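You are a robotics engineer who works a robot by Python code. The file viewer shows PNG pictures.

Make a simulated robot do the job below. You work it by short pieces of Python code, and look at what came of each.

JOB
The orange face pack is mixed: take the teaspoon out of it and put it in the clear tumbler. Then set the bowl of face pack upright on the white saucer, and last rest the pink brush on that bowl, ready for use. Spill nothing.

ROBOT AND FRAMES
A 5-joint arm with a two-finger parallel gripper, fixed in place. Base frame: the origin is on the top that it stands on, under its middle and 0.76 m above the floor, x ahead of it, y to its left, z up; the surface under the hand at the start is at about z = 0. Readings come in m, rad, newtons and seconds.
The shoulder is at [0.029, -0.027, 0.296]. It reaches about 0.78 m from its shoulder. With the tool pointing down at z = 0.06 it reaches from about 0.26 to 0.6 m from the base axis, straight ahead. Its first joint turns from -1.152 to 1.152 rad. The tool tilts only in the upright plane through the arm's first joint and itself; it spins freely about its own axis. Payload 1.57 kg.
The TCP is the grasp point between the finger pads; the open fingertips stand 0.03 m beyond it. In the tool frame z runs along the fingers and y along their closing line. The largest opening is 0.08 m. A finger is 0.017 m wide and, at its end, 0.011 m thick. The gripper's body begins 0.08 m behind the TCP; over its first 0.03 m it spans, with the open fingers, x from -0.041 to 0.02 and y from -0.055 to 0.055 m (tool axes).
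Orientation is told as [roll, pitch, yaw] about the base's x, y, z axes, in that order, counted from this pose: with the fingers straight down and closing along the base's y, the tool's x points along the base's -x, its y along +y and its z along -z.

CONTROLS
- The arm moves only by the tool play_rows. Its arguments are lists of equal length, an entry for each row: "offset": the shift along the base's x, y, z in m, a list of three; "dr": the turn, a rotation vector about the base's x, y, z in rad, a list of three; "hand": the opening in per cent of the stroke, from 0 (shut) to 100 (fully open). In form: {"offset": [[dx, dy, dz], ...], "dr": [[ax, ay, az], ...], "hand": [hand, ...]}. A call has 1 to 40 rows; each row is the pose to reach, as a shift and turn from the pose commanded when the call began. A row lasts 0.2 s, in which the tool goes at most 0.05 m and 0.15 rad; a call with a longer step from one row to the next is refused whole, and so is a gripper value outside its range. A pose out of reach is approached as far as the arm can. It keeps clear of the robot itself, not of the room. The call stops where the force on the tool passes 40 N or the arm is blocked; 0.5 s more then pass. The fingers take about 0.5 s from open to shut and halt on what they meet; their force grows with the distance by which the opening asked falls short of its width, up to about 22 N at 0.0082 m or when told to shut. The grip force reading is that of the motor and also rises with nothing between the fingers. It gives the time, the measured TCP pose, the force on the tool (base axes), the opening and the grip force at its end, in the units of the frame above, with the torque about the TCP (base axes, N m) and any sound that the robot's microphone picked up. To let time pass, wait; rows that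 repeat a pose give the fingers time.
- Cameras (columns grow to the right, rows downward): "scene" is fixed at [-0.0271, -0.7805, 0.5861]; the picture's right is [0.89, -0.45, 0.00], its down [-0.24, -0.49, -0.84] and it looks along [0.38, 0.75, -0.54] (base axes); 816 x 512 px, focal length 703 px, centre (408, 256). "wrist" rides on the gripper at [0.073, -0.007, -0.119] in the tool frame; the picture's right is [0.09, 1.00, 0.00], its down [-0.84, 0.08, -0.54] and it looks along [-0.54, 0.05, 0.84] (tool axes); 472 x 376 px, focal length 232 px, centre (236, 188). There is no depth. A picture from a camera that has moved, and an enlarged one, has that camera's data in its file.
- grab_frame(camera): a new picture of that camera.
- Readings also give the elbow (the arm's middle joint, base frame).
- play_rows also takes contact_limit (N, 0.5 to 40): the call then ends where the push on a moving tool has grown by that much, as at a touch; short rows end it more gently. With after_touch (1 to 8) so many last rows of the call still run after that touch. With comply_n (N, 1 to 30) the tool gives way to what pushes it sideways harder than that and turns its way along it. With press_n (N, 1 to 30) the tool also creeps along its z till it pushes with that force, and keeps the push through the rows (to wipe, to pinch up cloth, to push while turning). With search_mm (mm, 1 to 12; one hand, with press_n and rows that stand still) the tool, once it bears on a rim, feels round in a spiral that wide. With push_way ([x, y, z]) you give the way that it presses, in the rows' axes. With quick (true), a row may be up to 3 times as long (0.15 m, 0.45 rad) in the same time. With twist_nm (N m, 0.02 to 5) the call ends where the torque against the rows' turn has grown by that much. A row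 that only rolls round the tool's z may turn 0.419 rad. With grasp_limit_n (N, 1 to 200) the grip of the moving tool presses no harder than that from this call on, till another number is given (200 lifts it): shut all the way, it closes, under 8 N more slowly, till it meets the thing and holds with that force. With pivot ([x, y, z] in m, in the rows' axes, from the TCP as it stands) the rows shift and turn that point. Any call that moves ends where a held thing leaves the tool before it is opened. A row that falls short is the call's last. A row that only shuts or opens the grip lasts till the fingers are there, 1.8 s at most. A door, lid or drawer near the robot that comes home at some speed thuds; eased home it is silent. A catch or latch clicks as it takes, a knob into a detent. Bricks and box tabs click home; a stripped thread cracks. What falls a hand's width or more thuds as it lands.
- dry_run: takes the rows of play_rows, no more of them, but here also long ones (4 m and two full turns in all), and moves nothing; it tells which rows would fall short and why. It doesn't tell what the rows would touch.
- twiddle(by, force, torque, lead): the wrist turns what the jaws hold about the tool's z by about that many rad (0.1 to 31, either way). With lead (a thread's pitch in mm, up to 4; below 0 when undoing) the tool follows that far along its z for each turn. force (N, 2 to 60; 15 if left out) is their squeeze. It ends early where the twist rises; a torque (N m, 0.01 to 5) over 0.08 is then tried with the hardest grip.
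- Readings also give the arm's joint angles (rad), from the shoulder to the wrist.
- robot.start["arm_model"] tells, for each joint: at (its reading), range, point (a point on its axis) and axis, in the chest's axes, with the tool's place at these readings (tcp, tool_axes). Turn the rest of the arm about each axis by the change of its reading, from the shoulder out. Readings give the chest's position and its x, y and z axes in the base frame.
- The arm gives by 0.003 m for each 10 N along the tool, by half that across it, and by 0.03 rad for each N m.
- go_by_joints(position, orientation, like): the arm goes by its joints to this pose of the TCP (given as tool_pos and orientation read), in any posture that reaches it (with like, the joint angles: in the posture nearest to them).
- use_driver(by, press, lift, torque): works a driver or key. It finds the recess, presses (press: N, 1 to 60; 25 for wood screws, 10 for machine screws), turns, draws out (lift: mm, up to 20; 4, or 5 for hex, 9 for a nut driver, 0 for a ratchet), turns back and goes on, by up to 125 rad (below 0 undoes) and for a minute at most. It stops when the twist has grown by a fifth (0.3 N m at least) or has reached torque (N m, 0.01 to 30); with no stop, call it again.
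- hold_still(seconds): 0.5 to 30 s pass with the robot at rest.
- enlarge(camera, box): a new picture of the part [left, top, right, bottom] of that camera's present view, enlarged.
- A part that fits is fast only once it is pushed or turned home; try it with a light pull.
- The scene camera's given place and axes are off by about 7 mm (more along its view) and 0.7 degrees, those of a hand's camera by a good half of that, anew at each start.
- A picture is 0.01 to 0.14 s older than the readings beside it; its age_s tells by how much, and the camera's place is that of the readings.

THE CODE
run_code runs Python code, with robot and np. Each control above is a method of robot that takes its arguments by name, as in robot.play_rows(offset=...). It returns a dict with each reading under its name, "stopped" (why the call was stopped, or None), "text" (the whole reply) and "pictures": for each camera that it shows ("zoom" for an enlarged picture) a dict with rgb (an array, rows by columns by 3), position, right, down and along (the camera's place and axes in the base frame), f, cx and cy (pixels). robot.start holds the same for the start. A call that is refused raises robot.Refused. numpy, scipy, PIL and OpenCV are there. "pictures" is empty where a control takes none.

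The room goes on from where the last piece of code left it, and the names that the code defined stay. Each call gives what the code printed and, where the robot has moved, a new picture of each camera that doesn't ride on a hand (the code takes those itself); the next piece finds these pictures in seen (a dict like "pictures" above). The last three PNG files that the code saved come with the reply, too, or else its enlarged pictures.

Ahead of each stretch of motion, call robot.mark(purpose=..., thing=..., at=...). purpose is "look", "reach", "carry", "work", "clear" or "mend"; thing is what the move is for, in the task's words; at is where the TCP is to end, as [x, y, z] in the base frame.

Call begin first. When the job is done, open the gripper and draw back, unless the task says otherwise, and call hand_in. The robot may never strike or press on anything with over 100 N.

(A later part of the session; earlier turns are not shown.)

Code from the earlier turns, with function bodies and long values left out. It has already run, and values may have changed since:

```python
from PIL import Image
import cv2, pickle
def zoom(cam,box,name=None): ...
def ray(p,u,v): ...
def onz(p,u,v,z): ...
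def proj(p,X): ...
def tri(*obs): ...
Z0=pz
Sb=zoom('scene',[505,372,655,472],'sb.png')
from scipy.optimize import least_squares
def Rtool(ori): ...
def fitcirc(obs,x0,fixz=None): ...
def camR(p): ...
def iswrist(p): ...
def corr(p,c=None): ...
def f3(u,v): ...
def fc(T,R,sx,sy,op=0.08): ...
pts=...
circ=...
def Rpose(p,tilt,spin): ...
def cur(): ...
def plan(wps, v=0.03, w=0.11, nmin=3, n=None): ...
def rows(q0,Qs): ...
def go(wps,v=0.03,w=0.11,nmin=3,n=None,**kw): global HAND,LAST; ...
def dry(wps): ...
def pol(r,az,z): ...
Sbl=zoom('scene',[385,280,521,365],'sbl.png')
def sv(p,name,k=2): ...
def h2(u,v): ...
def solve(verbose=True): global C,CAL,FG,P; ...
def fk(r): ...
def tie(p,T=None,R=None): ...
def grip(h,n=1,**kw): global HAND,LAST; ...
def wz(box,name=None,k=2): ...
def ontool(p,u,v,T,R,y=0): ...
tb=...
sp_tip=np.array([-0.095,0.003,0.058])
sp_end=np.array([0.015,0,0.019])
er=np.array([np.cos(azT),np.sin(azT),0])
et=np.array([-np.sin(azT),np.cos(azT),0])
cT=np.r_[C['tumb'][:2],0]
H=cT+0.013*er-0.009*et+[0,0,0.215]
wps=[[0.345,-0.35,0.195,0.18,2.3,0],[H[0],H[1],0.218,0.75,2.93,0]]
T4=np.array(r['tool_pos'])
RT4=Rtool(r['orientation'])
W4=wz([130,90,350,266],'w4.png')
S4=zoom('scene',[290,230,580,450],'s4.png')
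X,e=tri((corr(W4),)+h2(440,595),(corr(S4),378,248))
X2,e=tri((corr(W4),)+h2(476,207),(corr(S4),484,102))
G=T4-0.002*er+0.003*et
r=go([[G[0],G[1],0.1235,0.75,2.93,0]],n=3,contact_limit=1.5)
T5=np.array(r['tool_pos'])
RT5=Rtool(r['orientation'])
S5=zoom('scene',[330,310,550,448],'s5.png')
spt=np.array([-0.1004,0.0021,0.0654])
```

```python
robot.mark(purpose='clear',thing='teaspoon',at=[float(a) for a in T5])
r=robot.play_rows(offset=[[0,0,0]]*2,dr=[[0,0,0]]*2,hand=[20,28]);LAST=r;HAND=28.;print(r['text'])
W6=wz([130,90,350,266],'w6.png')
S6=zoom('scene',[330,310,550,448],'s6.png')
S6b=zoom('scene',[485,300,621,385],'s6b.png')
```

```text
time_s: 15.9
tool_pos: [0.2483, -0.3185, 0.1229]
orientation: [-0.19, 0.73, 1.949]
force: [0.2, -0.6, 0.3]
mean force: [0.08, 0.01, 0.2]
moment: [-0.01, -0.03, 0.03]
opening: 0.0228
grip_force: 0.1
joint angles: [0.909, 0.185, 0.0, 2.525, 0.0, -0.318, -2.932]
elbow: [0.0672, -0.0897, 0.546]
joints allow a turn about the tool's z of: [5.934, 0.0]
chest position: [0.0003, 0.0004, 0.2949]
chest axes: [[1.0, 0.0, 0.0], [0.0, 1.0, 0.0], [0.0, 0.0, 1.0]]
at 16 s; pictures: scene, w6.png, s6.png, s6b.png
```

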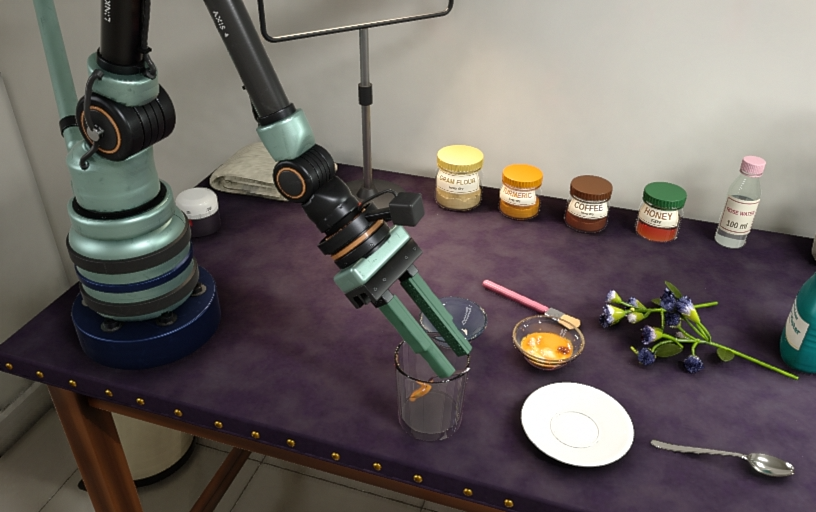

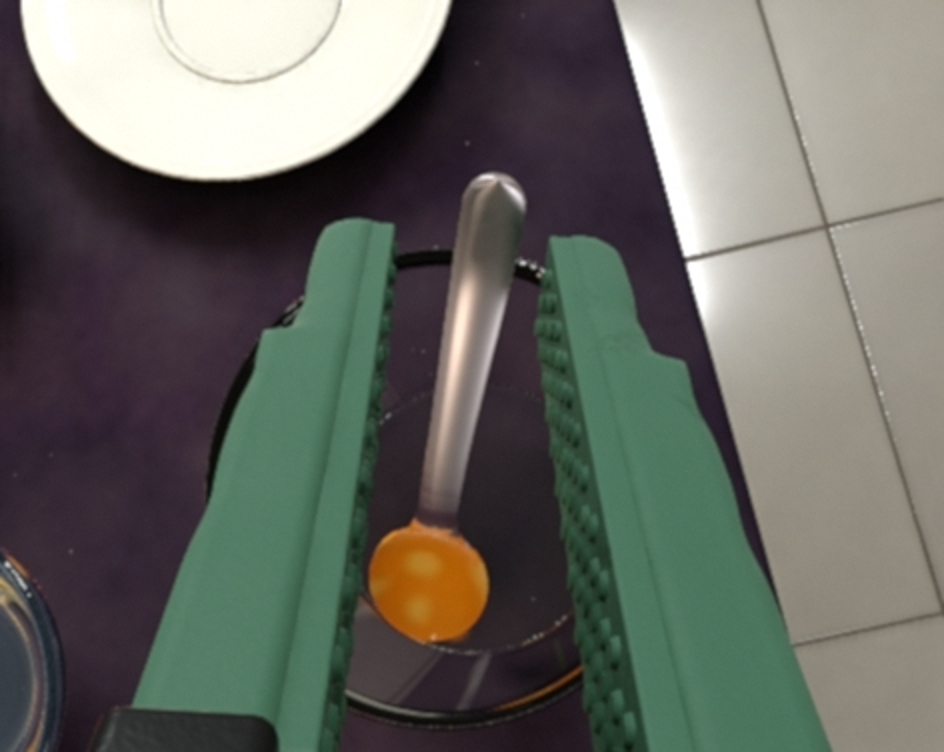

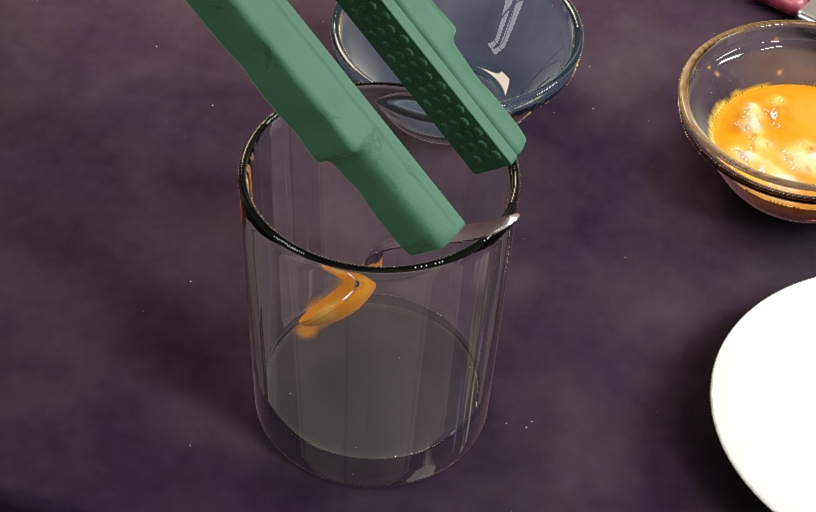

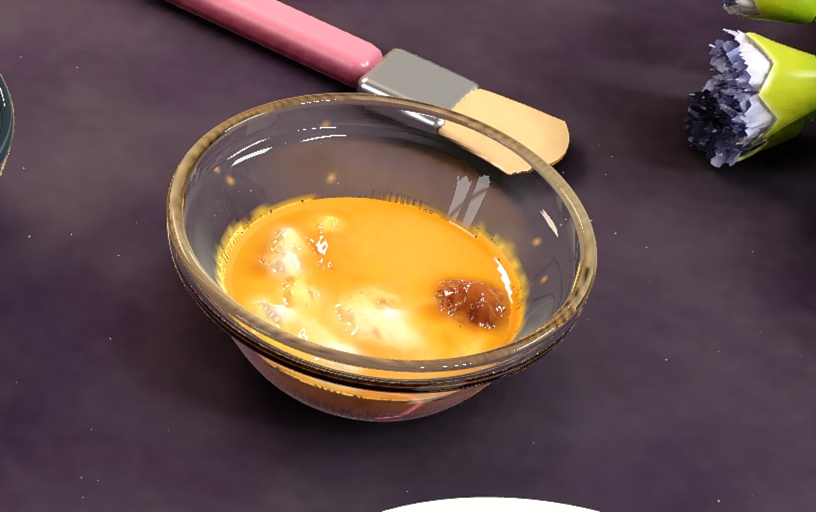

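```python
def ringfit(obs,c,x0=(0.02,0.03)):
    def res(x): return [np.hypot(*(onz(corr(p),u,v,x[0])[:2]-c[:2]))-x[1] for p,pp in obs for u,v in pp]
    s=least_squares(res,x0);return s.x,np.sqrt(np.mean(s.fun**2))
rim=[(167,220),(176,173),(208,135),(260,106),(340,93),(430,103),(500,131),(555,175),(588,220),(597,258)]
cb,_=fitcirc([(corr(S6b),rim)],C['bowl'],0.0305);print(cb)
print('rim inner',ringfit([(S6b,[(184,215),(194,178),(225,141),(275,114),(340,103),(420,111),(490,137),(545,180),(574,225),(580,260),(566,300),(520,339),(460,357),(400,360),(330,348),(260,318),(205,267)])],cb))
print('collar',ringfit([(S6b,[(205,303),(240,338),(280,363),(330,382),(390,391),(450,390),(500,378),(545,352),(575,320)])],cb))
print('liquid',ringfit([(S6b,[(225,280),(232,248),(260,218),(300,201),(350,197),(410,204),(460,224),(500,256),(522,295),(520,328)])],cb))
print('low',ringfit([(S6b,[(250,364),(280,392),(320,412),(370,421),(420,419),(460,405)])],cb))
print('ring in',fitcirc([(corr(Sb),[(271,272),(282,237),(315,212),(360,204),(420,214),(470,247),(497,290),(498,330),(470,368),(410,381),(340,363),(290,320)]),(corr(W4),[h2(*a) for a in [(259,150),(275,108),(325,88),(375,104),(393,148),(375,196),(325,216),(278,197)]])],C['saucer']))
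print('ring out',fitcirc([(corr(Sb),[(254,272),(268,230),(305,202),(360,194),(430,205),(485,243),(514,290),(514,335),(480,377),(410,391),(335,373),(277,325)]),(corr(W4),[h2(*a) for a in [(252,150),(270,103),(325,82),(380,99),(400,148),(380,201),(325,222),(273,202)]])],C['saucer']))
Sc2=zoom('scene',[322,220,402,276]);sv(Sc2,'sc2.png',1)
Sc3=zoom('scene',[506,312,592,374]);Image.fromarray((255*(Sc3['rgb']/255.)**0.6).astype(np.uint8)).save('sc3.png')
```

```text
[ 0.4247 -0.2834  0.0305  0.0429]
rim inner (array([0.0302, 0.0397]), np.float64(0.00037782091029251976))
collar (array([0.0231, 0.0411]), np.float64(0.0004433355153596965))
liquid (array([0.0132, 0.0302]), np.float64(0.0005463203287817135))
low (array([0.0015, 0.0268]), np.float64(0.00014947314173673176))
ring in (array([ 0.3815, -0.3968,  0.0028,  0.0251]), np.float64(0.0009063858523137706))
ring out (array([ 0.3815, -0.3968,  0.003 ,  0.0281]), np.float64(0.0007543484628707762))
at 16 s; pictures: sc2.png, sc3.png
```

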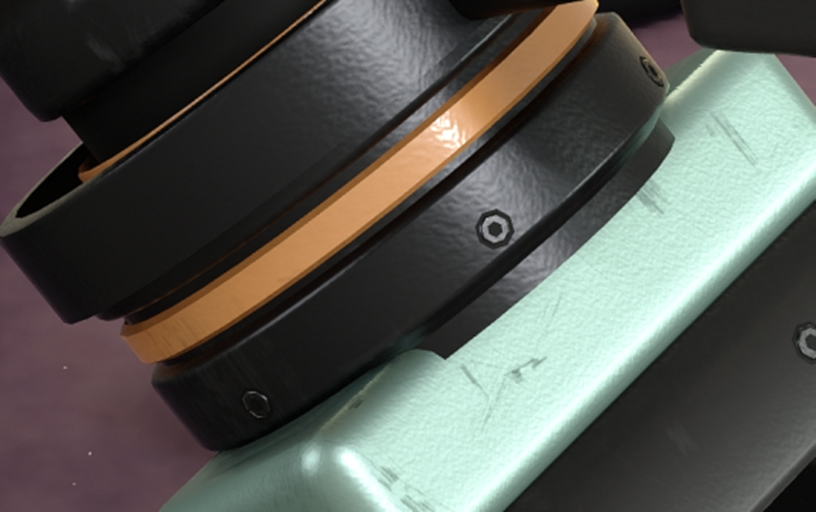

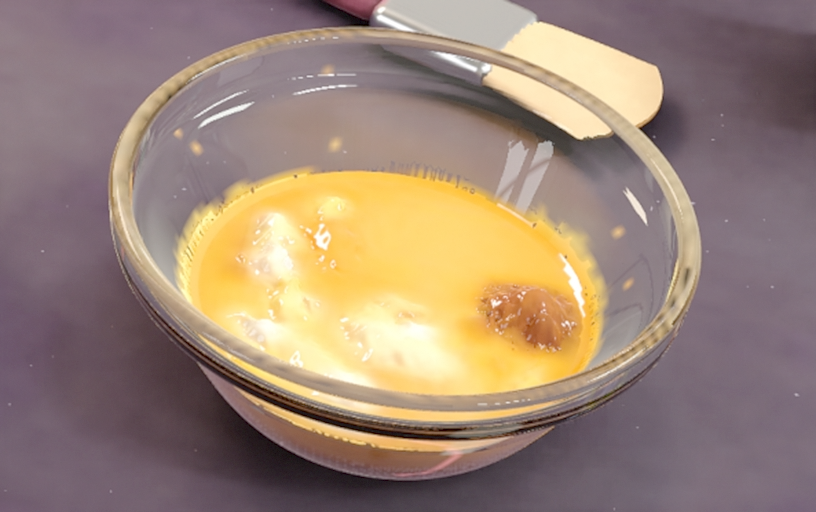

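```python
Xe,e=tri((corr(W6),)+h2(497,173),(corr(S6),519,216));print('spoon end',Xe,e)
cB=np.array([0.4246,-0.2835]);rB=np.hypot(*cB);azB=np.arctan2(cB[1],cB[0])
cS=np.array([0.3818,-0.3967]);rS=np.hypot(*cS);azS=np.arctan2(cS[1],cS[0])
tB=0.43
GB=np.array(pol(rB-0.0494,azB,0.0485));aB=Rpose(GB,tB,np.pi/2)[:,2]
PRE=GB-0.035*aB
th=np.linspace(0,2*np.pi,60)
obst=np.vstack([np.c_[cT[0]+.04*np.cos(th),cT[1]+.04*np.sin(th),0*th+z] for z in (0.091,0.07,0.05)]+[Xe[None]]+[np.c_[.3395+.043*np.cos(th),-.1988+.043*np.sin(th),0*th+.033]])
def clear(q):
    R=Rpose(q[:3],q[3],q[4]);L=(obst-q[:3])@R;h=q[5]*0.0004
    out=[]
    for lo,hi in [((-.0085,-h-.014,-.08),(.0085,h+.014,.031)),((-.041,-.055,-.16),(.02,.055,-.08)),((.02,-.03,-.16),(.1,.02,-.10))]:
        out.append(np.linalg.norm(np.maximum(0,np.maximum(np.array(lo)-L,L-np.array(hi))),axis=1).min())
    return np.array(out)
for t in (0.35,0.43,0.5): print(t,clear(np.r_[pol(rS-0.0365-0.031*np.sin(t),azS,0.0243+0.031*np.cos(t)),t,np.pi/2,10]))
print(clear(np.r_[GB,tB,np.pi/2,28]))
c=cur()
wps=[[c[0]+0.001,c[1]+0.001,0.158,0.72,2.9,28],[0.325,-0.27,0.15,0.52,1.95,28],list(GB-0.06*aB)+[tB,np.pi/2+0.03,28],list(PRE)+[tB,np.pi/2,28]]
q0,Qs=plan(wps,v=0.025)
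for q in Qs: print(q,clear(q))
print(robot.dry_run(**rows(q0,Qs))['text'])
Sg=zoom('scene',[290,170,530,320]);im=Sg['rgb'].copy()
T=np.array(LAST['tool_pos']);R=Rtool(LAST['orientation'])
for z in (-.08,-.11):
    q=proj(corr(Sg),np.array([T+R@np.array([x,y,z]) for x,y in [(-.041,-.055),(.02,-.055),(.02,.055),(-.041,.055)]]))
    cv2.polylines(im,[q.astype(np.int32)],True,(255,0,0),1)
Image.fromarray(im).save('sg.png')
```

```text
spoon end [ 0.2665 -0.3524  0.1024] [0.0002556513120677187, 0.00025565131206772113]
0.35 [0.0376 0.0187 0.0399]
0.43 [0.0305 0.0113 0.0327]
0.5 [0.0241 0.0044 0.0277]
[0.0067 0.0566 0.0401]
[ 0.2483 -0.3185  0.1278  0.7467  2.93   28.    ] [0.0057 0.0768 0.122 ]
[ 0.2486 -0.3182  0.1435  0.7368  2.922  28.    ] [0.0207 0.0915 0.138 ]
[ 0.2493 -0.3175  0.158   0.7194  2.8991 28.    ] [0.0347 0.1057 0.1528]
[ 0.2524 -0.3153  0.1579  0.6966  2.8444 28.    ] [0.0346 0.1063 0.1528]
[ 0.2589 -0.3113  0.1575  0.6728  2.7517 28.    ] [0.0348 0.1057 0.1519]
[ 0.2679 -0.3058  0.1569  0.648   2.6301 28.    ] [0.0335 0.1038 0.1503]
[ 0.279  -0.2991  0.156   0.6222  2.4889 28.    ] [0.0331 0.1027 0.1485]
[ 0.2913 -0.2916  0.1548  0.5956  2.3371 28.    ] [0.0258 0.1039 0.1463]
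[ 0.3041 -0.2836  0.1533  0.568   2.1841 28.    ] [0.0245 0.1061 0.144 ]
[ 0.3169 -0.2754  0.1514  0.5396  2.0389 28.    ] [0.0295 0.1077 0.142 ]
[ 0.3291 -0.2669  0.1483  0.5091  1.9065 28.    ] [0.0379 0.1071 0.14  ]
[ 0.3435 -0.2542  0.1337  0.4675  1.7563 28.    ] [0.0524 0.0988 0.1273]
[ 0.3576 -0.2437  0.1124  0.4346  1.6314 28.    ] [0.0407 0.0894 0.1055]
[ 0.3662 -0.2431  0.0953  0.43    1.5854 28.    ] [0.0236 0.08   0.0873]
[ 0.3702 -0.2464  0.0841  0.43    1.5721 28.    ] [0.0126 0.0722 0.0758]
[ 0.3714 -0.248   0.0803  0.43    1.5708 28.    ] [0.0094 0.0694 0.0719]
every row is in reach
at 16 s; pictures: scene, sg.png
```

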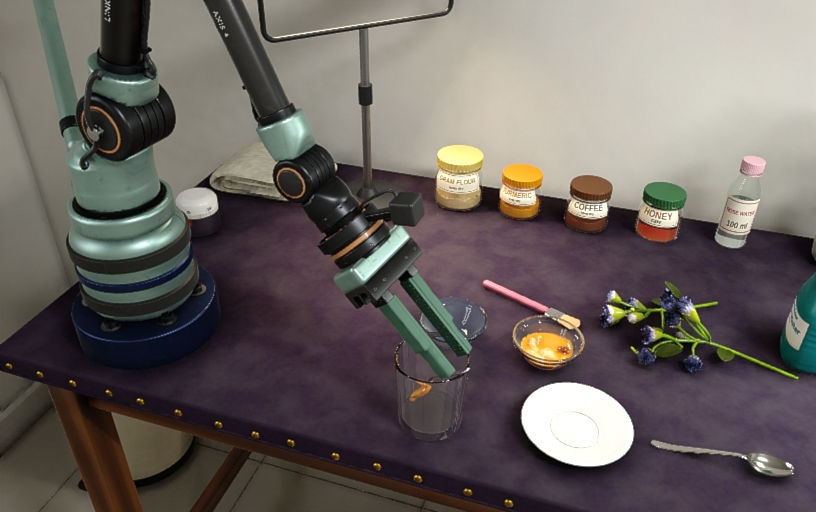

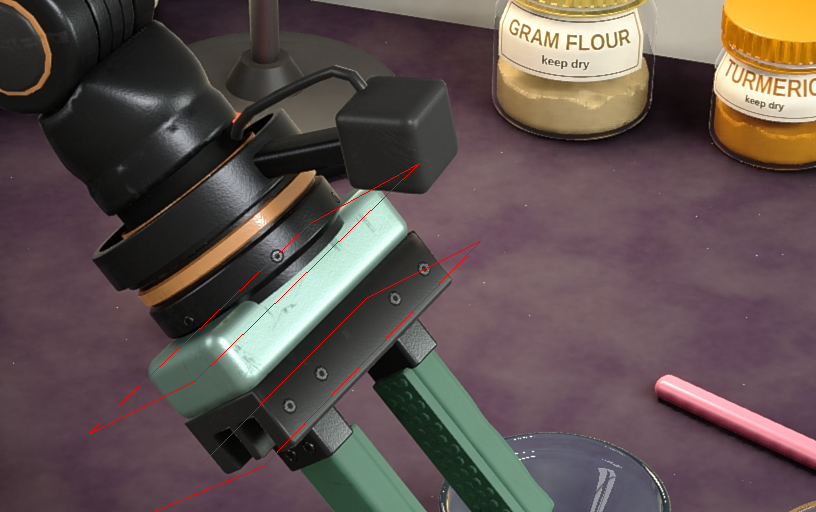

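```python
erB=np.array([np.cos(azB),np.sin(azB),0]);ez=np.array([0,0,1.])
PRE=GB-0.007*erB+0.03*ez
robot.mark(purpose='reach',thing='bowl of face pack',at=[float(a) for a in GB])
wps=[[c[0]+0.001,c[1]+0.001,0.152,0.72,2.9,28],[0.325,-0.275,0.155,0.52,1.95,28],list(GB-0.016*erB+0.06*ez)+[tB,np.pi/2+0.03,28],list(PRE)+[tB,np.pi/2,28]]
r=go(wps,v=0.025)
T7=np.array(r['tool_pos']);RT7=Rtool(r['orientation']);op7=r['opening']
W7=wz([90,40,390,280],'w7.png')
S7=zoom('scene',[430,280,610,392],'s7.png')
S7t=zoom('scene',[330,310,550,448],'s7t.png')
```

```text
time_s: 19.5
tool_pos: [0.3807, -0.2517, 0.0778]
orientation: [-0.431, 0.001, 0.985]
force: [-0.2, 0.4, -0.5]
moment: [0.0, -0.02, 0.02]
opening: 0.0228
grip_force: 0.1
joint angles: [0.585, 0.482, 0.0, 2.079, 0.0, 0.15, -1.569]
elbow: [0.1515, -0.1, 0.5116]
joints allow a turn about the tool's z of: [4.538, -1.396]
chest position: [0.0003, 0.0004, 0.2949]
chest axes: [[1.0, 0.0, 0.0], [0.0, 1.0, 0.0], [0.0, 0.0, 1.0]]
cur [ 0.3807 -0.2517  0.0778  0.431   1.5697]
at 20 s; pictures: scene, w7.png, s7.png, s7t.png
```

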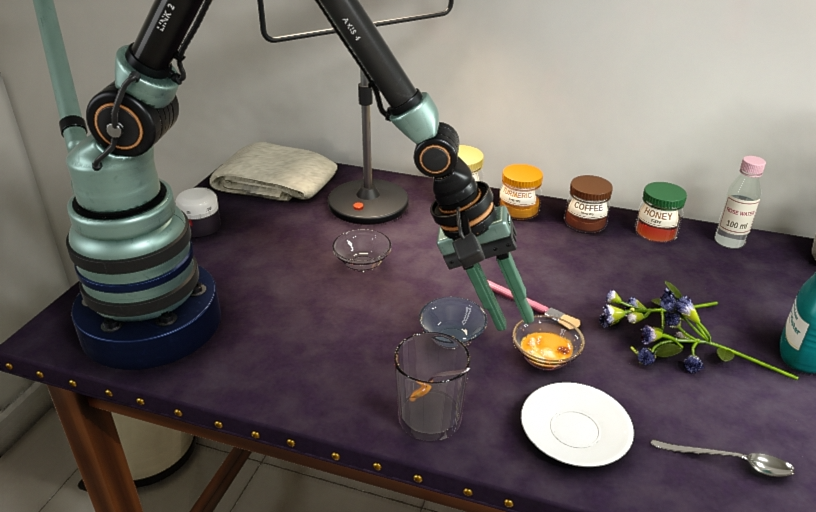

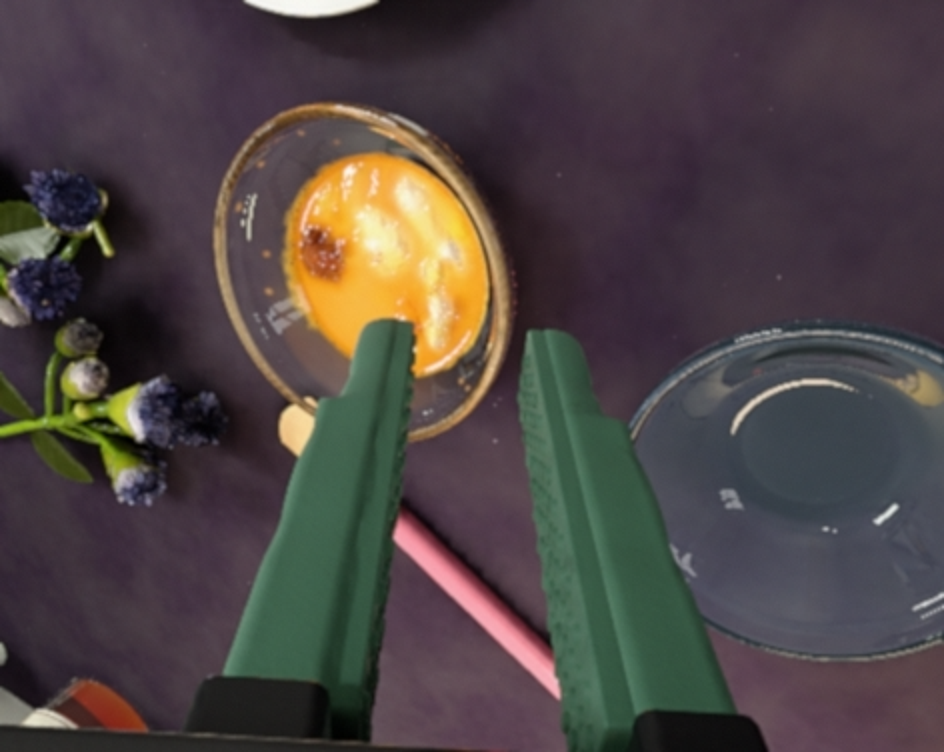

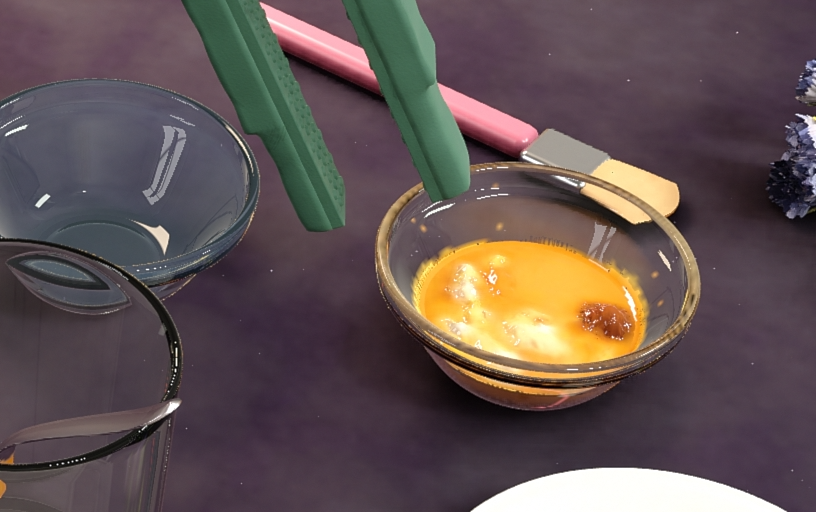

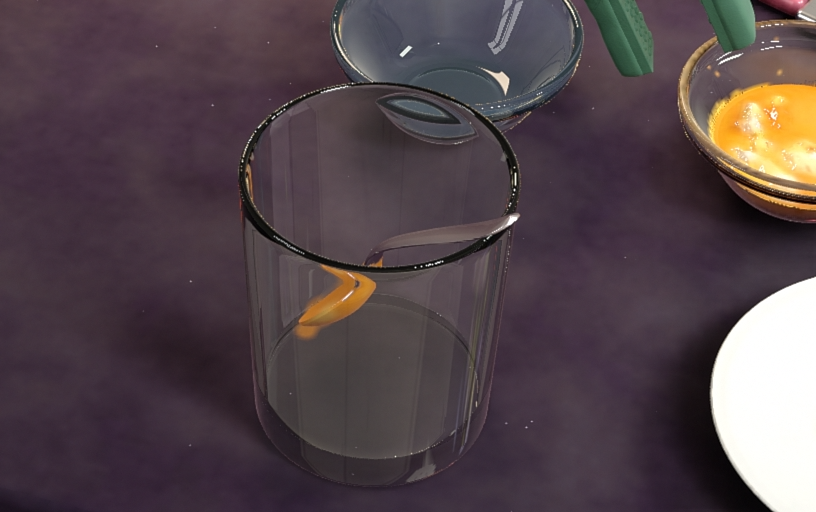

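```python
rim7=[h2(*a) for a in [(212,240),(222,180),(250,137),(285,111),(325,102),(370,110),(420,137),(465,188),(495,245),(507,300),(503,355),(480,400),(450,427),(420,441),(280,395),(240,340),(220,290)]]
print(fitcirc([(corr(W7),rim7),(corr(S6b),rim)],C['bowl']))
print(fitcirc([(corr(W7),rim7)],C['bowl'],0.031))
for sy in (1,-1): print(proj(corr(S7),T7+RT7@np.array([.008,sy*(op7/2+.0008),.0324])))
print(tri((corr(W7),)+h2(110,254),(corr(Z0),651,319)),P['stem'])
```

```text
(array([ 0.4255, -0.2832,  0.0309,  0.0428]), np.float64(0.0007597112404875666))
(array([ 0.4262, -0.283 ,  0.031 ,  0.0432]), np.float64(0.00023161690116892017))
[347.3863 224.1382]
[435.1907 201.1799]
(array([ 0.5212, -0.3276,  0.0126]), [0.0004179355766461636, 0.0004179355766461018]) [ 0.5206 -0.3282  0.0128]
at 20 s; pictures: none, as the robot has not moved
```

```python
cB=np.array([0.426,-0.2831]);rB=np.hypot(*cB);azB=np.arctan2(cB[1],cB[0])
GB=np.array(pol(rB-0.0494,azB,0.0495))
robot.mark(purpose='reach',thing='bowl of face pack',at=[float(a) for a in GB])
r=go([list(GB)+[tB,np.pi/2,23]],v=0.012)
W8=wz([90,40,390,280],'w8.png')
S8=zoom('scene',[430,280,610,392],'s8.png')
```

```text
time_s: 20.9
tool_pos: [0.3838, -0.2578, 0.049]
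orientation: [-0.429, 0.003, 0.985]
force: [-0.2, 0.0, 0.0]
moment: [-0.02, -0.01, 0.01]
opening: 0.0197
grip_force: 0.0
joint angles: [0.59, 0.588, 0.0, 2.04, 0.0, 0.082, -1.574]
elbow: [0.1694, -0.1114, 0.4953]
joints allow a turn about the tool's z of: [4.538, -1.396]
chest position: [0.0003, 0.0004, 0.2949]
chest axes: [[1.0, 0.0, 0.0], [0.0, 1.0, 0.0], [0.0, 0.0, 1.0]]
cur [ 0.3838 -0.2578  0.049   0.429   1.5772]
at 21 s; pictures: scene, w8.png, s8.png
```

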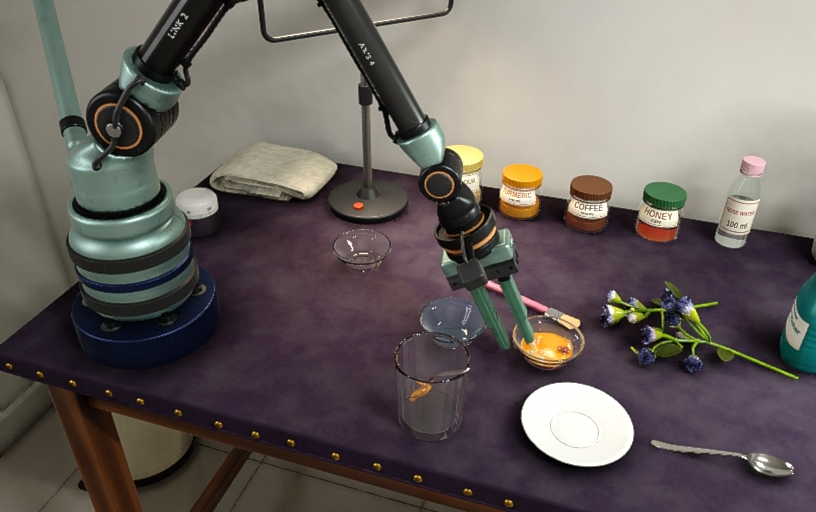

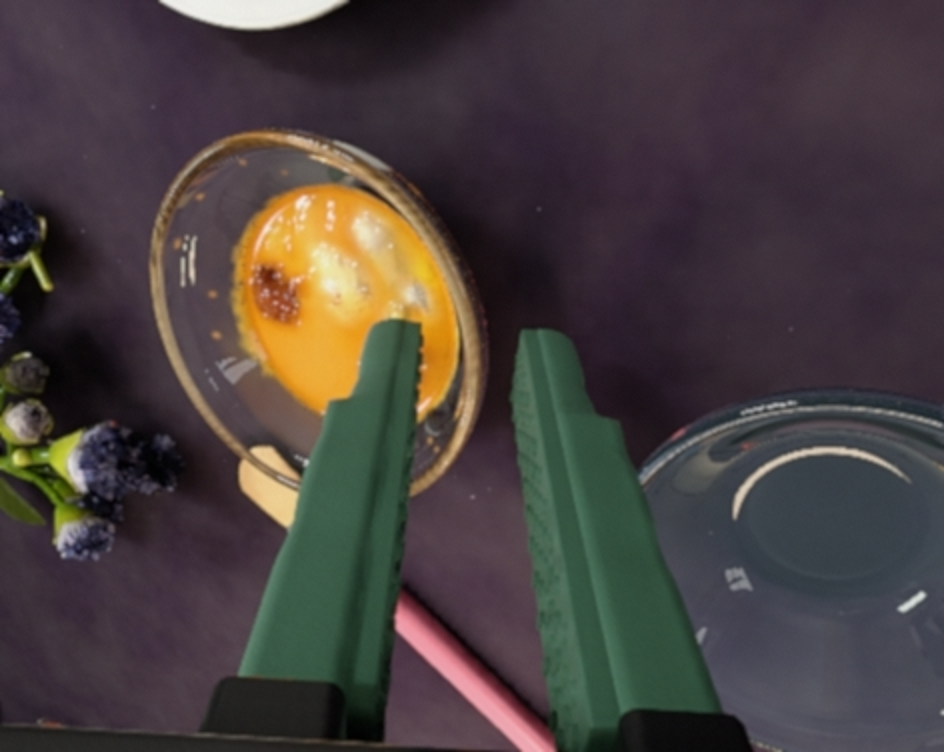

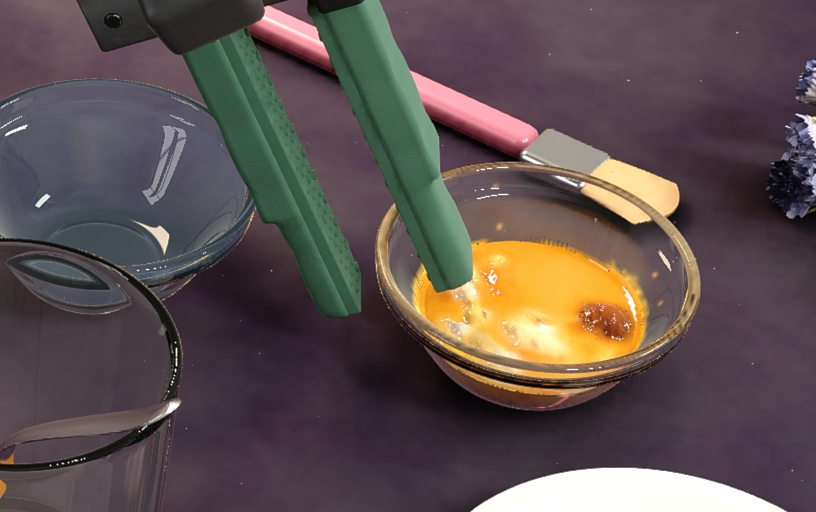

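```python
r=grip(0,grasp_limit_n=20)
T9=np.array(r['tool_pos']);RT9=Rtool(r['orientation'])
W9=wz([90,40,390,280],'w9.png')
S9=zoom('scene',[430,280,610,392],'s9.png')
```

```text
time_s: 21.5
tool_pos: [0.3838, -0.2576, 0.0486]
orientation: [-0.429, 0.003, 0.985]
force: [0.2, 0.0, -0.1]
mean force: [0.06, 0.06, 0.13]
moment: [0.0, 0.01, 0.02]
opening: 0.0046
grip_force: 22.2
joint angles: [0.59, 0.59, 0.0, 2.04, 0.0, 0.084, -1.574]
elbow: [0.1694, -0.1114, 0.4953]
joints allow a turn about the tool's z of: [4.538, -1.396]
chest position: [0.0003, 0.0004, 0.2949]
chest axes: [[1.0, 0.0, 0.0], [0.0, 1.0, 0.0], [0.0, 0.0, 1.0]]
at 22 s; pictures: scene, w9.png, s9.png
```

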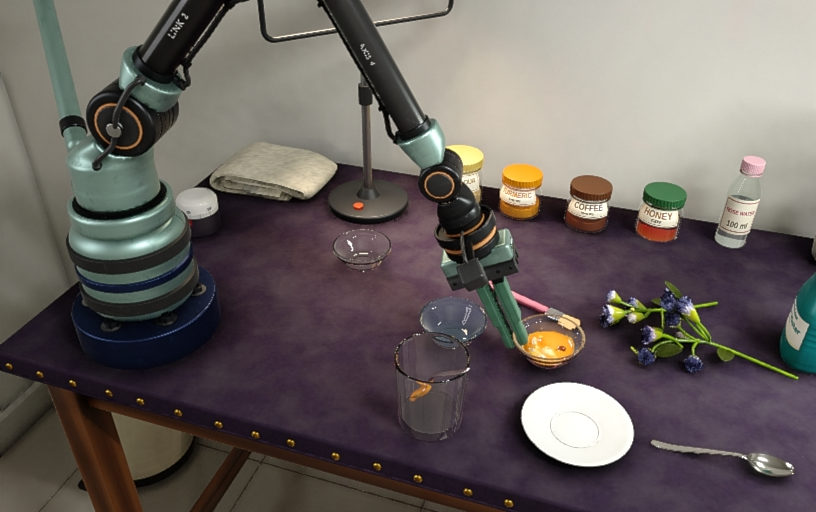

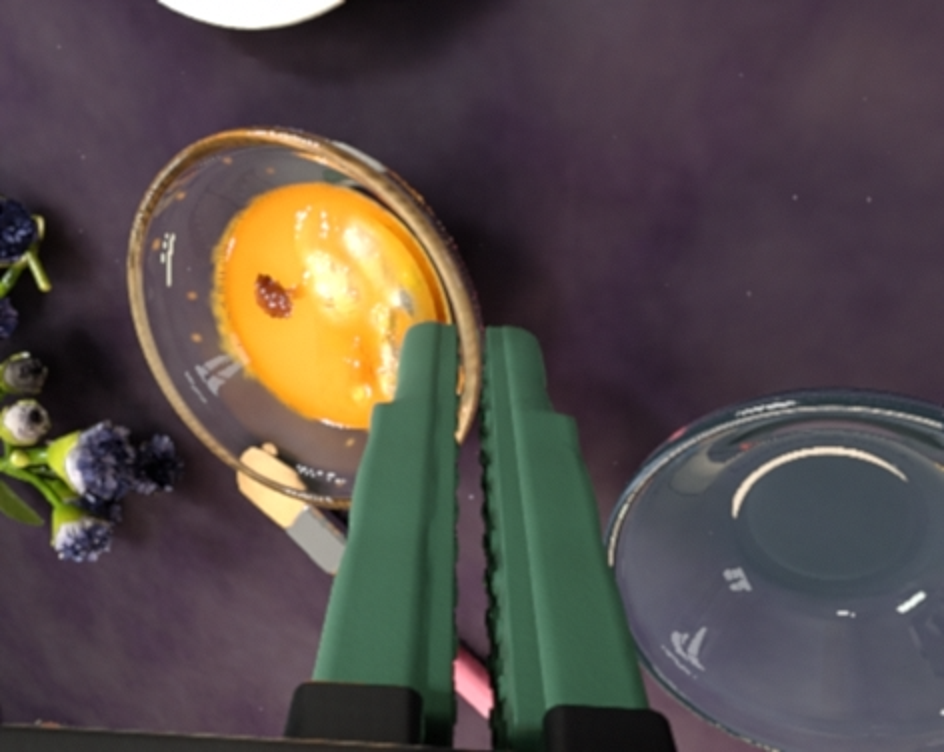

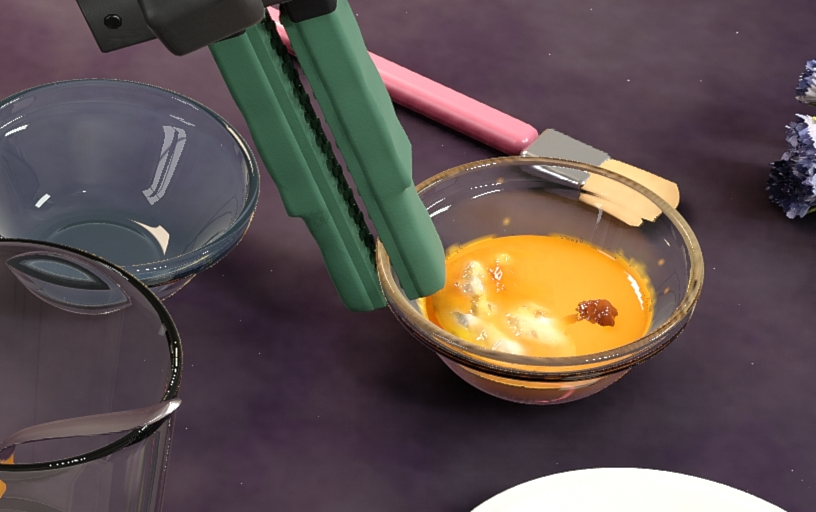

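```python
def fit3(obs,x0,az,rad=0.043):
    e1=np.array([np.cos(az),np.sin(az),0]);e2=np.array([-np.sin(az),np.cos(az),0])
    rays=[ray(corr(p),u,v) for p,pp in obs for u,v in pp]
    def res(x):
        n=ez-x[3]*e1-x[4]*e2;n/=np.linalg.norm(n)
        return [np.linalg.norm(o+d*((x[:3]-o)@n)/(d@n)-x[:3])-rad for o,d in rays]
    s=least_squares(res,np.r_[x0,0,0]);return s.x,np.sqrt(np.mean(s.fun**2))
rim8=[h2(*a) for a in [(149,268),(158,212),(185,166),(225,137),(270,128),(320,137),(370,165),(420,212),(460,275),(479,340),(478,400),(458,455),(420,492),(240,460),(195,405),(162,335)]]
print(fit3([(W8,rim8),(S6b,rim)],[.425,-.283,.031],azB))
rim9w=[h2(*a) for a in [(127,275),(135,218),(163,170),(205,139),(255,128),(310,137),(365,167),(415,215),(455,275),(476,340),(476,400),(340,509),(290,499),(235,470),(180,415),(141,342)]]
rim9s=[(418,185),(460,165),(520,156),(580,162),(640,185),(682,220),(702,255),(705,275),(376,250)]
b9,e=fit3([(W9,rim9w),(S9,rim9s)],[.425,-.283,.031],azB);print(b9,e)
```

```text
(array([ 0.4241, -0.2845,  0.0315, -0.0018,  0.0017]), np.float64(0.00039644305656122045))
[ 0.424  -0.2847  0.0347  0.0673 -0.0171] 0.000337391502065167
at 22 s; pictures: none, as the robot has not moved
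```

```python
bL=RT9.T@(b9[:3]-T9);print(bL)
def tcp_for(X,L,t,s):
    p=np.array(X,float)
    for _ in range(20): p=X-Rpose(p,t,s)@L
    return p
t2=0.37;sB=1.575
A=tcp_for(np.array([b9[0],b9[1]-0.002,0.058]),bL,t2,sB)
M=tcp_for(np.array([0.407,-0.338,0.068]),bL,t2,sB)
cS=np.array([0.3815,-0.3968])
Hs=tcp_for(np.r_[cS,0.052],bL,t2,sB);Es=tcp_for(np.r_[cS,0.0355],bL,t2,sB)
wps=[list(A)+[t2,sB,0],list(M)+[t2,sB,0],list(Hs+[0.002,0.004,0.009])+[t2,sB,0],list(Hs)+[t2,sB,0]]
q0,Qs=plan(wps,v=0.012,w=0.03);print(len(Qs),np.min([clear(q) for q in Qs],0),Es)
robot.mark(purpose='carry',thing='bowl of face pack',at=[float(a) for a in Es])
r=go(wps,v=0.012,w=0.03)
T10=np.array(r['tool_pos']);RT10=Rtool(r['orientation'])
W10=wz([70,30,370,270],'w10.png')
S10=zoom('scene',[470,355,660,475],'s10.png')
```

```text
[ 0.0003 -0.0383  0.0328]
15 [0.0196 0.0324 0.0433] [ 0.3486 -0.3624  0.0522]
time_s: 24.9
tool_pos: [0.3468, -0.361, 0.0708]
orientation: [-0.37, 0.001, 0.77]
force: [0.1, 0.4, -0.8]
moment: [0.0, 0.01, 0.02]
opening: 0.0047
grip_force: 21.8
joint angles: [0.805, 0.637, 0.0, 1.815, 0.0, 0.318, -1.574]
elbow: [0.1501, -0.1547, 0.4889]
joints allow a turn about the tool's z of: [4.538, -1.396]
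chest position: [0.0003, 0.0004, 0.2949]
chest axes: [[1.0, 0.0, 0.0], [0.0, 1.0, 0.0], [0.0, 0.0, 1.0]]
cur [ 0.3468 -0.361   0.0708  0.37    1.5755]
at 25 s; pictures: scene, w10.png, s10.png
```

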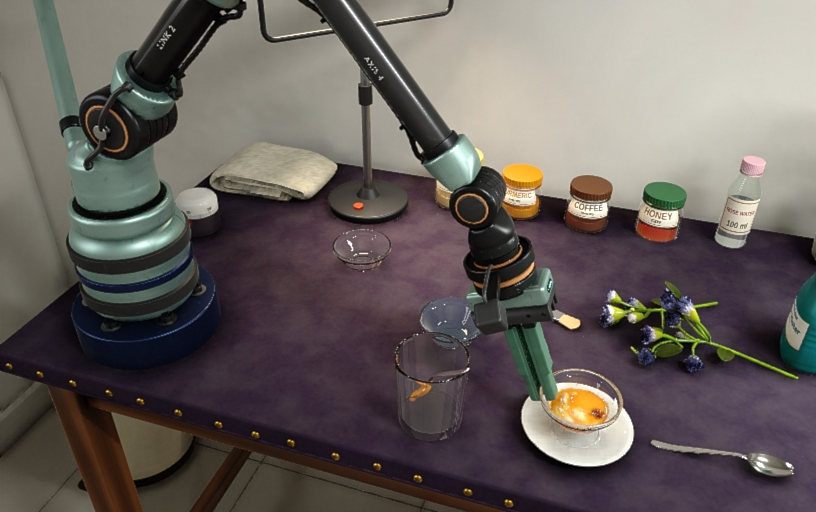

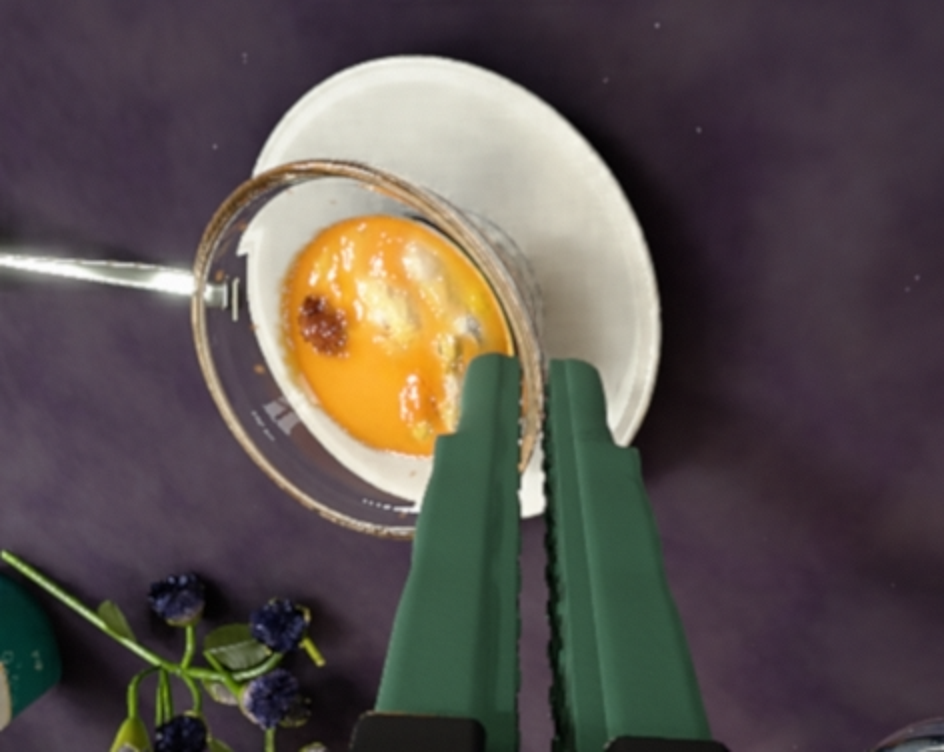

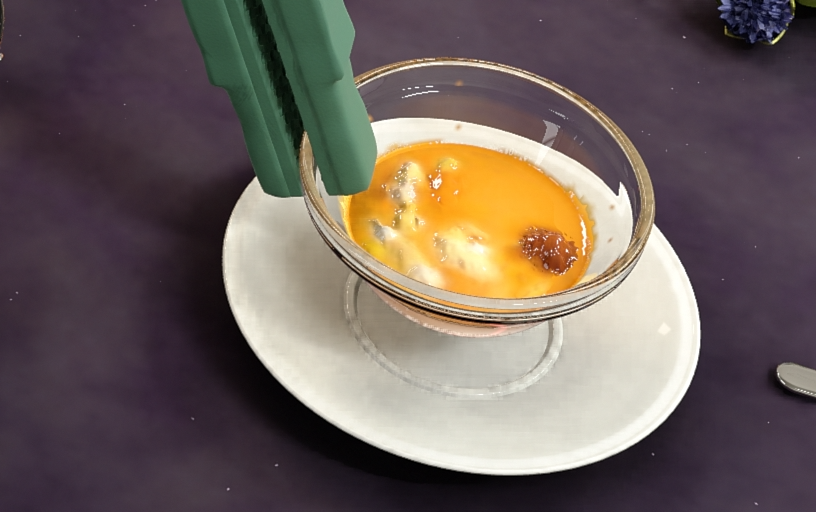

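```python
rim10w=[h2(*a) for a in [(190,305),(198,250),(226,201),(268,170),(318,159),(373,168),(428,198),(478,246),(518,306),(539,371),(403,540),(353,530),(298,501),(243,446),(204,373)]]
rim10s=[(358,76),(395,62),(440,57),(500,63),(560,85),(610,119),(643,162),(655,205),(645,248),(299,155)]
b10,e=fit3([(W10,rim10w),(S10,rim10s)],[.38,-.39,.05],azS);print(b10,e,T10+RT10@bL)
sw=[h2(*a) for a in [(253,170),(280,120),(330,77),(410,55),(490,70),(560,117),(620,190),(655,270),(661,330),(652,400),(632,441)]]
ss=[(222,255),(232,210),(250,183),(232,310),(275,370),(340,423),(420,461),(510,475),(600,458),(665,416),(697,360),(700,315),(683,265)]
print(fit3([(W10,sw),(S10,ss)],[.38,-.39,.015],azS,0.0602))
```

```text
[ 0.3811 -0.396   0.0521  0.0232 -0.0008] 0.00031368459401004677 [ 0.3797 -0.3954  0.0541]
(array([ 0.3821, -0.3965,  0.0133, -0.0072, -0.0122]), np.float64(0.00044171508355103357))
at 25 s; pictures: none, as the robot has not moved
```

```python
robot.mark(purpose='carry',thing='bowl of face pack',at=[0.348,-0.362,0.051])
q0=np.r_[cur(),0]
zs=[0.067,0.0625,0.0585,0.0555,0.0538,0.0526,0.0516,0.0507,0.0499]
Qs=np.array([[q0[0]+0.0012*min(1,(i+1)/3),q0[1]-0.0009*min(1,(i+1)/3),z,0.37-0.01*min(1,(i+1)/3),q0[4],0] for i,z in enumerate(zs)])
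r=robot.play_rows(**rows(q0,Qs),contact_limit=2.0);LAST=r;print(r['text'],cur())
W11=wz([70,30,370,270],'w11.png')
S11=zoom('scene',[470,355,660,475],'s11.png')
```

```text
time_s: 26.6
tool_pos: [0.3495, -0.362, 0.0542]
orientation: [-0.364, 0.002, 0.769]
force: [0.0, 0.1, 0.6]
moment: [0.0, 0.01, -0.01]
opening: 0.0047
grip_force: 21.9
joint angles: [0.805, 0.689, 0.0, 1.791, 0.0, 0.298, -1.574]
elbow: [0.1545, -0.1618, 0.4789]
joints allow a turn about the tool's z of: [4.538, -1.396]
chest position: [0.0003, 0.0004, 0.2949]
chest axes: [[1.0, 0.0, 0.0], [0.0, 1.0, 0.0], [0.0, 0.0, 1.0]]
stopped in row 6: the force on the tool changed by as much as was asked; the commanded pose now lies on the row's line, as far along as the tool got [ 0.3495 -0.362   0.0542  0.364   1.5726]
at 27 s; pictures: scene, w11.png, s11.png
```

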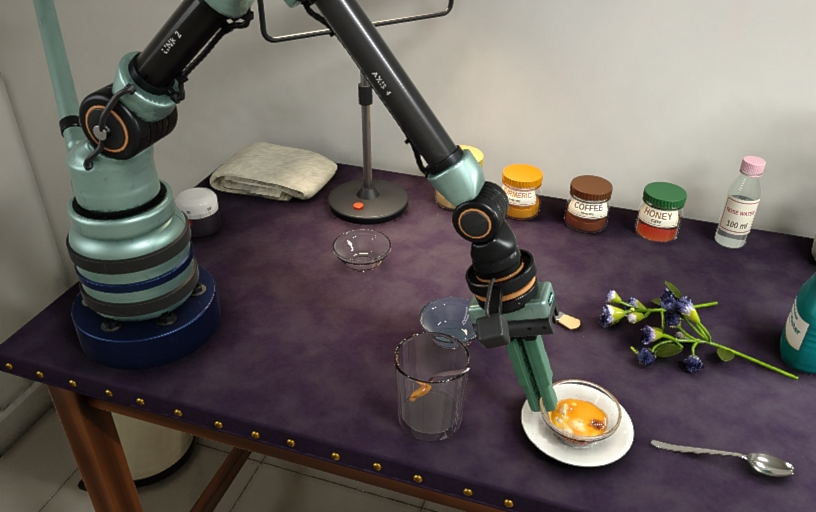

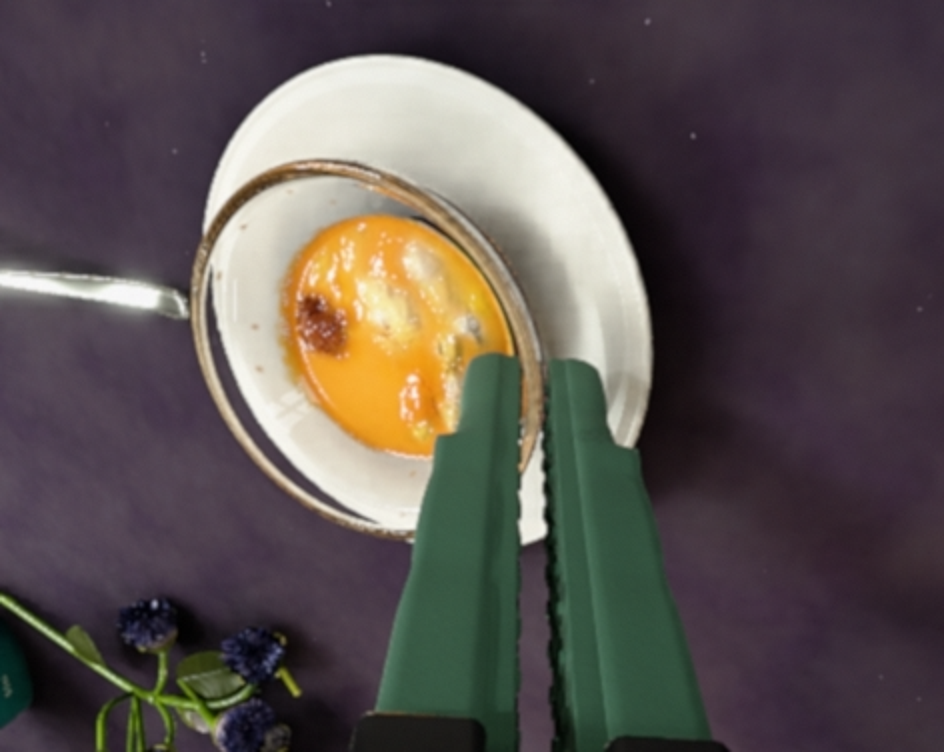

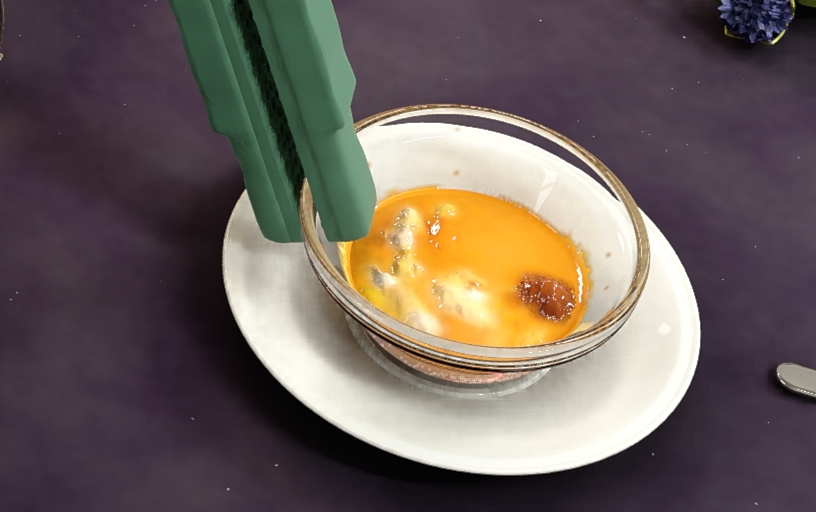

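```python
robot.mark(purpose='clear',thing='bowl of face pack',at=[float(a) for a in cur()[:3]])
r=robot.play_rows(offset=[[0,0,0]]*2,dr=[[0,0,0]]*2,hand=[16,21]);LAST=r;HAND=21.;print(r['text'])
W12=wz([70,30,370,270],'w12.png')
S12=zoom('scene',[470,355,660,475],'s12.png')
c=cur();a=Rpose(c[:3],c[3],c[4])[:,2]
bt,be=P['btip'],P['bend'];ub=(be-bt);ub[2]=0;Lb=np.linalg.norm(ub);ub/=Lb
gb=bt+0.072*ub;azb=np.arctan2(gb[1],gb[0]);sb=(np.arctan2(-ub[1],-ub[0])-azb-np.pi)%(2*np.pi);print(Lb,gb,sb)
wps=[list(c[:3]-0.018*a+0.02*ez)+[c[3]-0.02,c[4],21],[0.385,-0.315,0.125,0.2,1.85,28],[gb[0]-0.006,gb[1]-0.012,0.105,0.02,sb-0.03,38],[gb[0],gb[1],0.075,0,sb,40]]
q0,Qs=plan(wps,v=0.025)
for q in Qs: print(q,clear(q),q[:3]+0.031*Rpose(q[:3],q[3],q[4])[:,2])
print(robot.dry_run(**rows(q0,Qs))['text'])
```

```text
time_s: 27.7
tool_pos: [0.3494, -0.362, 0.0541]
orientation: [-0.364, 0.002, 0.769]
force: [0.0, 0.0, -0.5]
mean force: [0.26, 0.14, 0.39]
moment: [0.02, 0.02, 0.03]
opening: 0.0165
grip_force: 0.1
joint angles: [0.805, 0.689, 0.0, 1.791, 0.0, 0.298, -1.576]
elbow: [0.1545, -0.1618, 0.4789]
joints allow a turn about the tool's z of: [4.538, -1.396]
chest position: [0.0003, 0.0004, 0.2949]
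chest axes: [[1.0, 0.0, 0.0], [0.0, 1.0, 0.0], [0.0, 0.0, 1.0]]
0.14946543681710192 [ 0.4669 -0.1912  0.0045] 2.3557009837914205
[ 0.3484 -0.3618  0.0588  0.3628  1.5727 21.    ] [0.0335 0.0231 0.0439] [ 0.356  -0.3697  0.0298]
[ 0.3462 -0.3607  0.0726  0.3576  1.5727 21.    ] [0.0361 0.0373 0.0574] [ 0.3537 -0.3685  0.0436]
[ 0.345  -0.3576  0.0903  0.3448  1.5727 21.    ] [0.0399 0.056  0.0755] [ 0.3522 -0.3651  0.0611]
[ 0.3491 -0.3509  0.1035  0.3179  1.6023 21.7716] [0.0448 0.0714 0.0908] [ 0.356  -0.3577  0.0741]
[ 0.3599 -0.3402  0.1147  0.2781  1.6779 23.7267] [0.0533 0.086  0.1069] [ 0.3661 -0.3461  0.0849]
[ 0.3733 -0.3274  0.1223  0.235   1.771  26.0863] [0.0636 0.0983 0.1221] [ 0.3788 -0.3322  0.0922]
[ 0.3855 -0.3144  0.125   0.1987  1.8531 28.0701] [0.0731 0.1062 0.1336] [ 0.3902 -0.3183  0.0946]
[ 0.3965 -0.3004  0.1246  0.1688  1.9257 29.594 ] [0.0786 0.1118 0.1432] [ 0.4007 -0.3036  0.0941]
[ 0.4084 -0.2843  0.1236  0.1401  2.0031 31.0259] [0.0727 0.1187 0.1539] [ 0.412  -0.2868  0.0929]
[ 0.4206 -0.267   0.1217  0.1128  2.0811 32.394 ] [0.0682 0.1272 0.1635] [ 0.4235 -0.2689  0.0909]
[ 0.4324 -0.2495  0.1191  0.0871  2.1558 33.7267] [0.0652 0.1369 0.1745] [ 0.4347 -0.2509  0.0882]
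[ 0.4433 -0.2327  0.1156  0.0634  2.2234 35.052 ] [0.0638 0.1472 0.186 ] [ 0.445  -0.2336  0.0847]
[ 0.4527 -0.2175  0.1112  0.0417  2.2798 36.3984] [0.0634 0.1554 0.1882] [ 0.4539 -0.218   0.0802]
[ 0.46   -0.2048  0.1059  0.0225  2.3212 37.794 ] [0.0634 0.1518 0.1855] [ 0.4607 -0.2051  0.0749]
[ 0.4643 -0.1966  0.093   0.0091  2.3434 39.0093] [0.0589 0.1406 0.1754] [ 0.4646 -0.1968  0.062 ]
[ 0.4663 -0.1925  0.0794  0.0022  2.353  39.752 ] [0.0552 0.1281 0.1642] [ 0.4663 -0.1926  0.0484]
[ 0.4669 -0.1912  0.075   0.      2.3557 40.    ] [0.0547 0.1241 0.1607] [ 0.4669 -0.1912  0.044 ]
every row is in reach
at 28 s; pictures: scene, w12.png, s12.png
```

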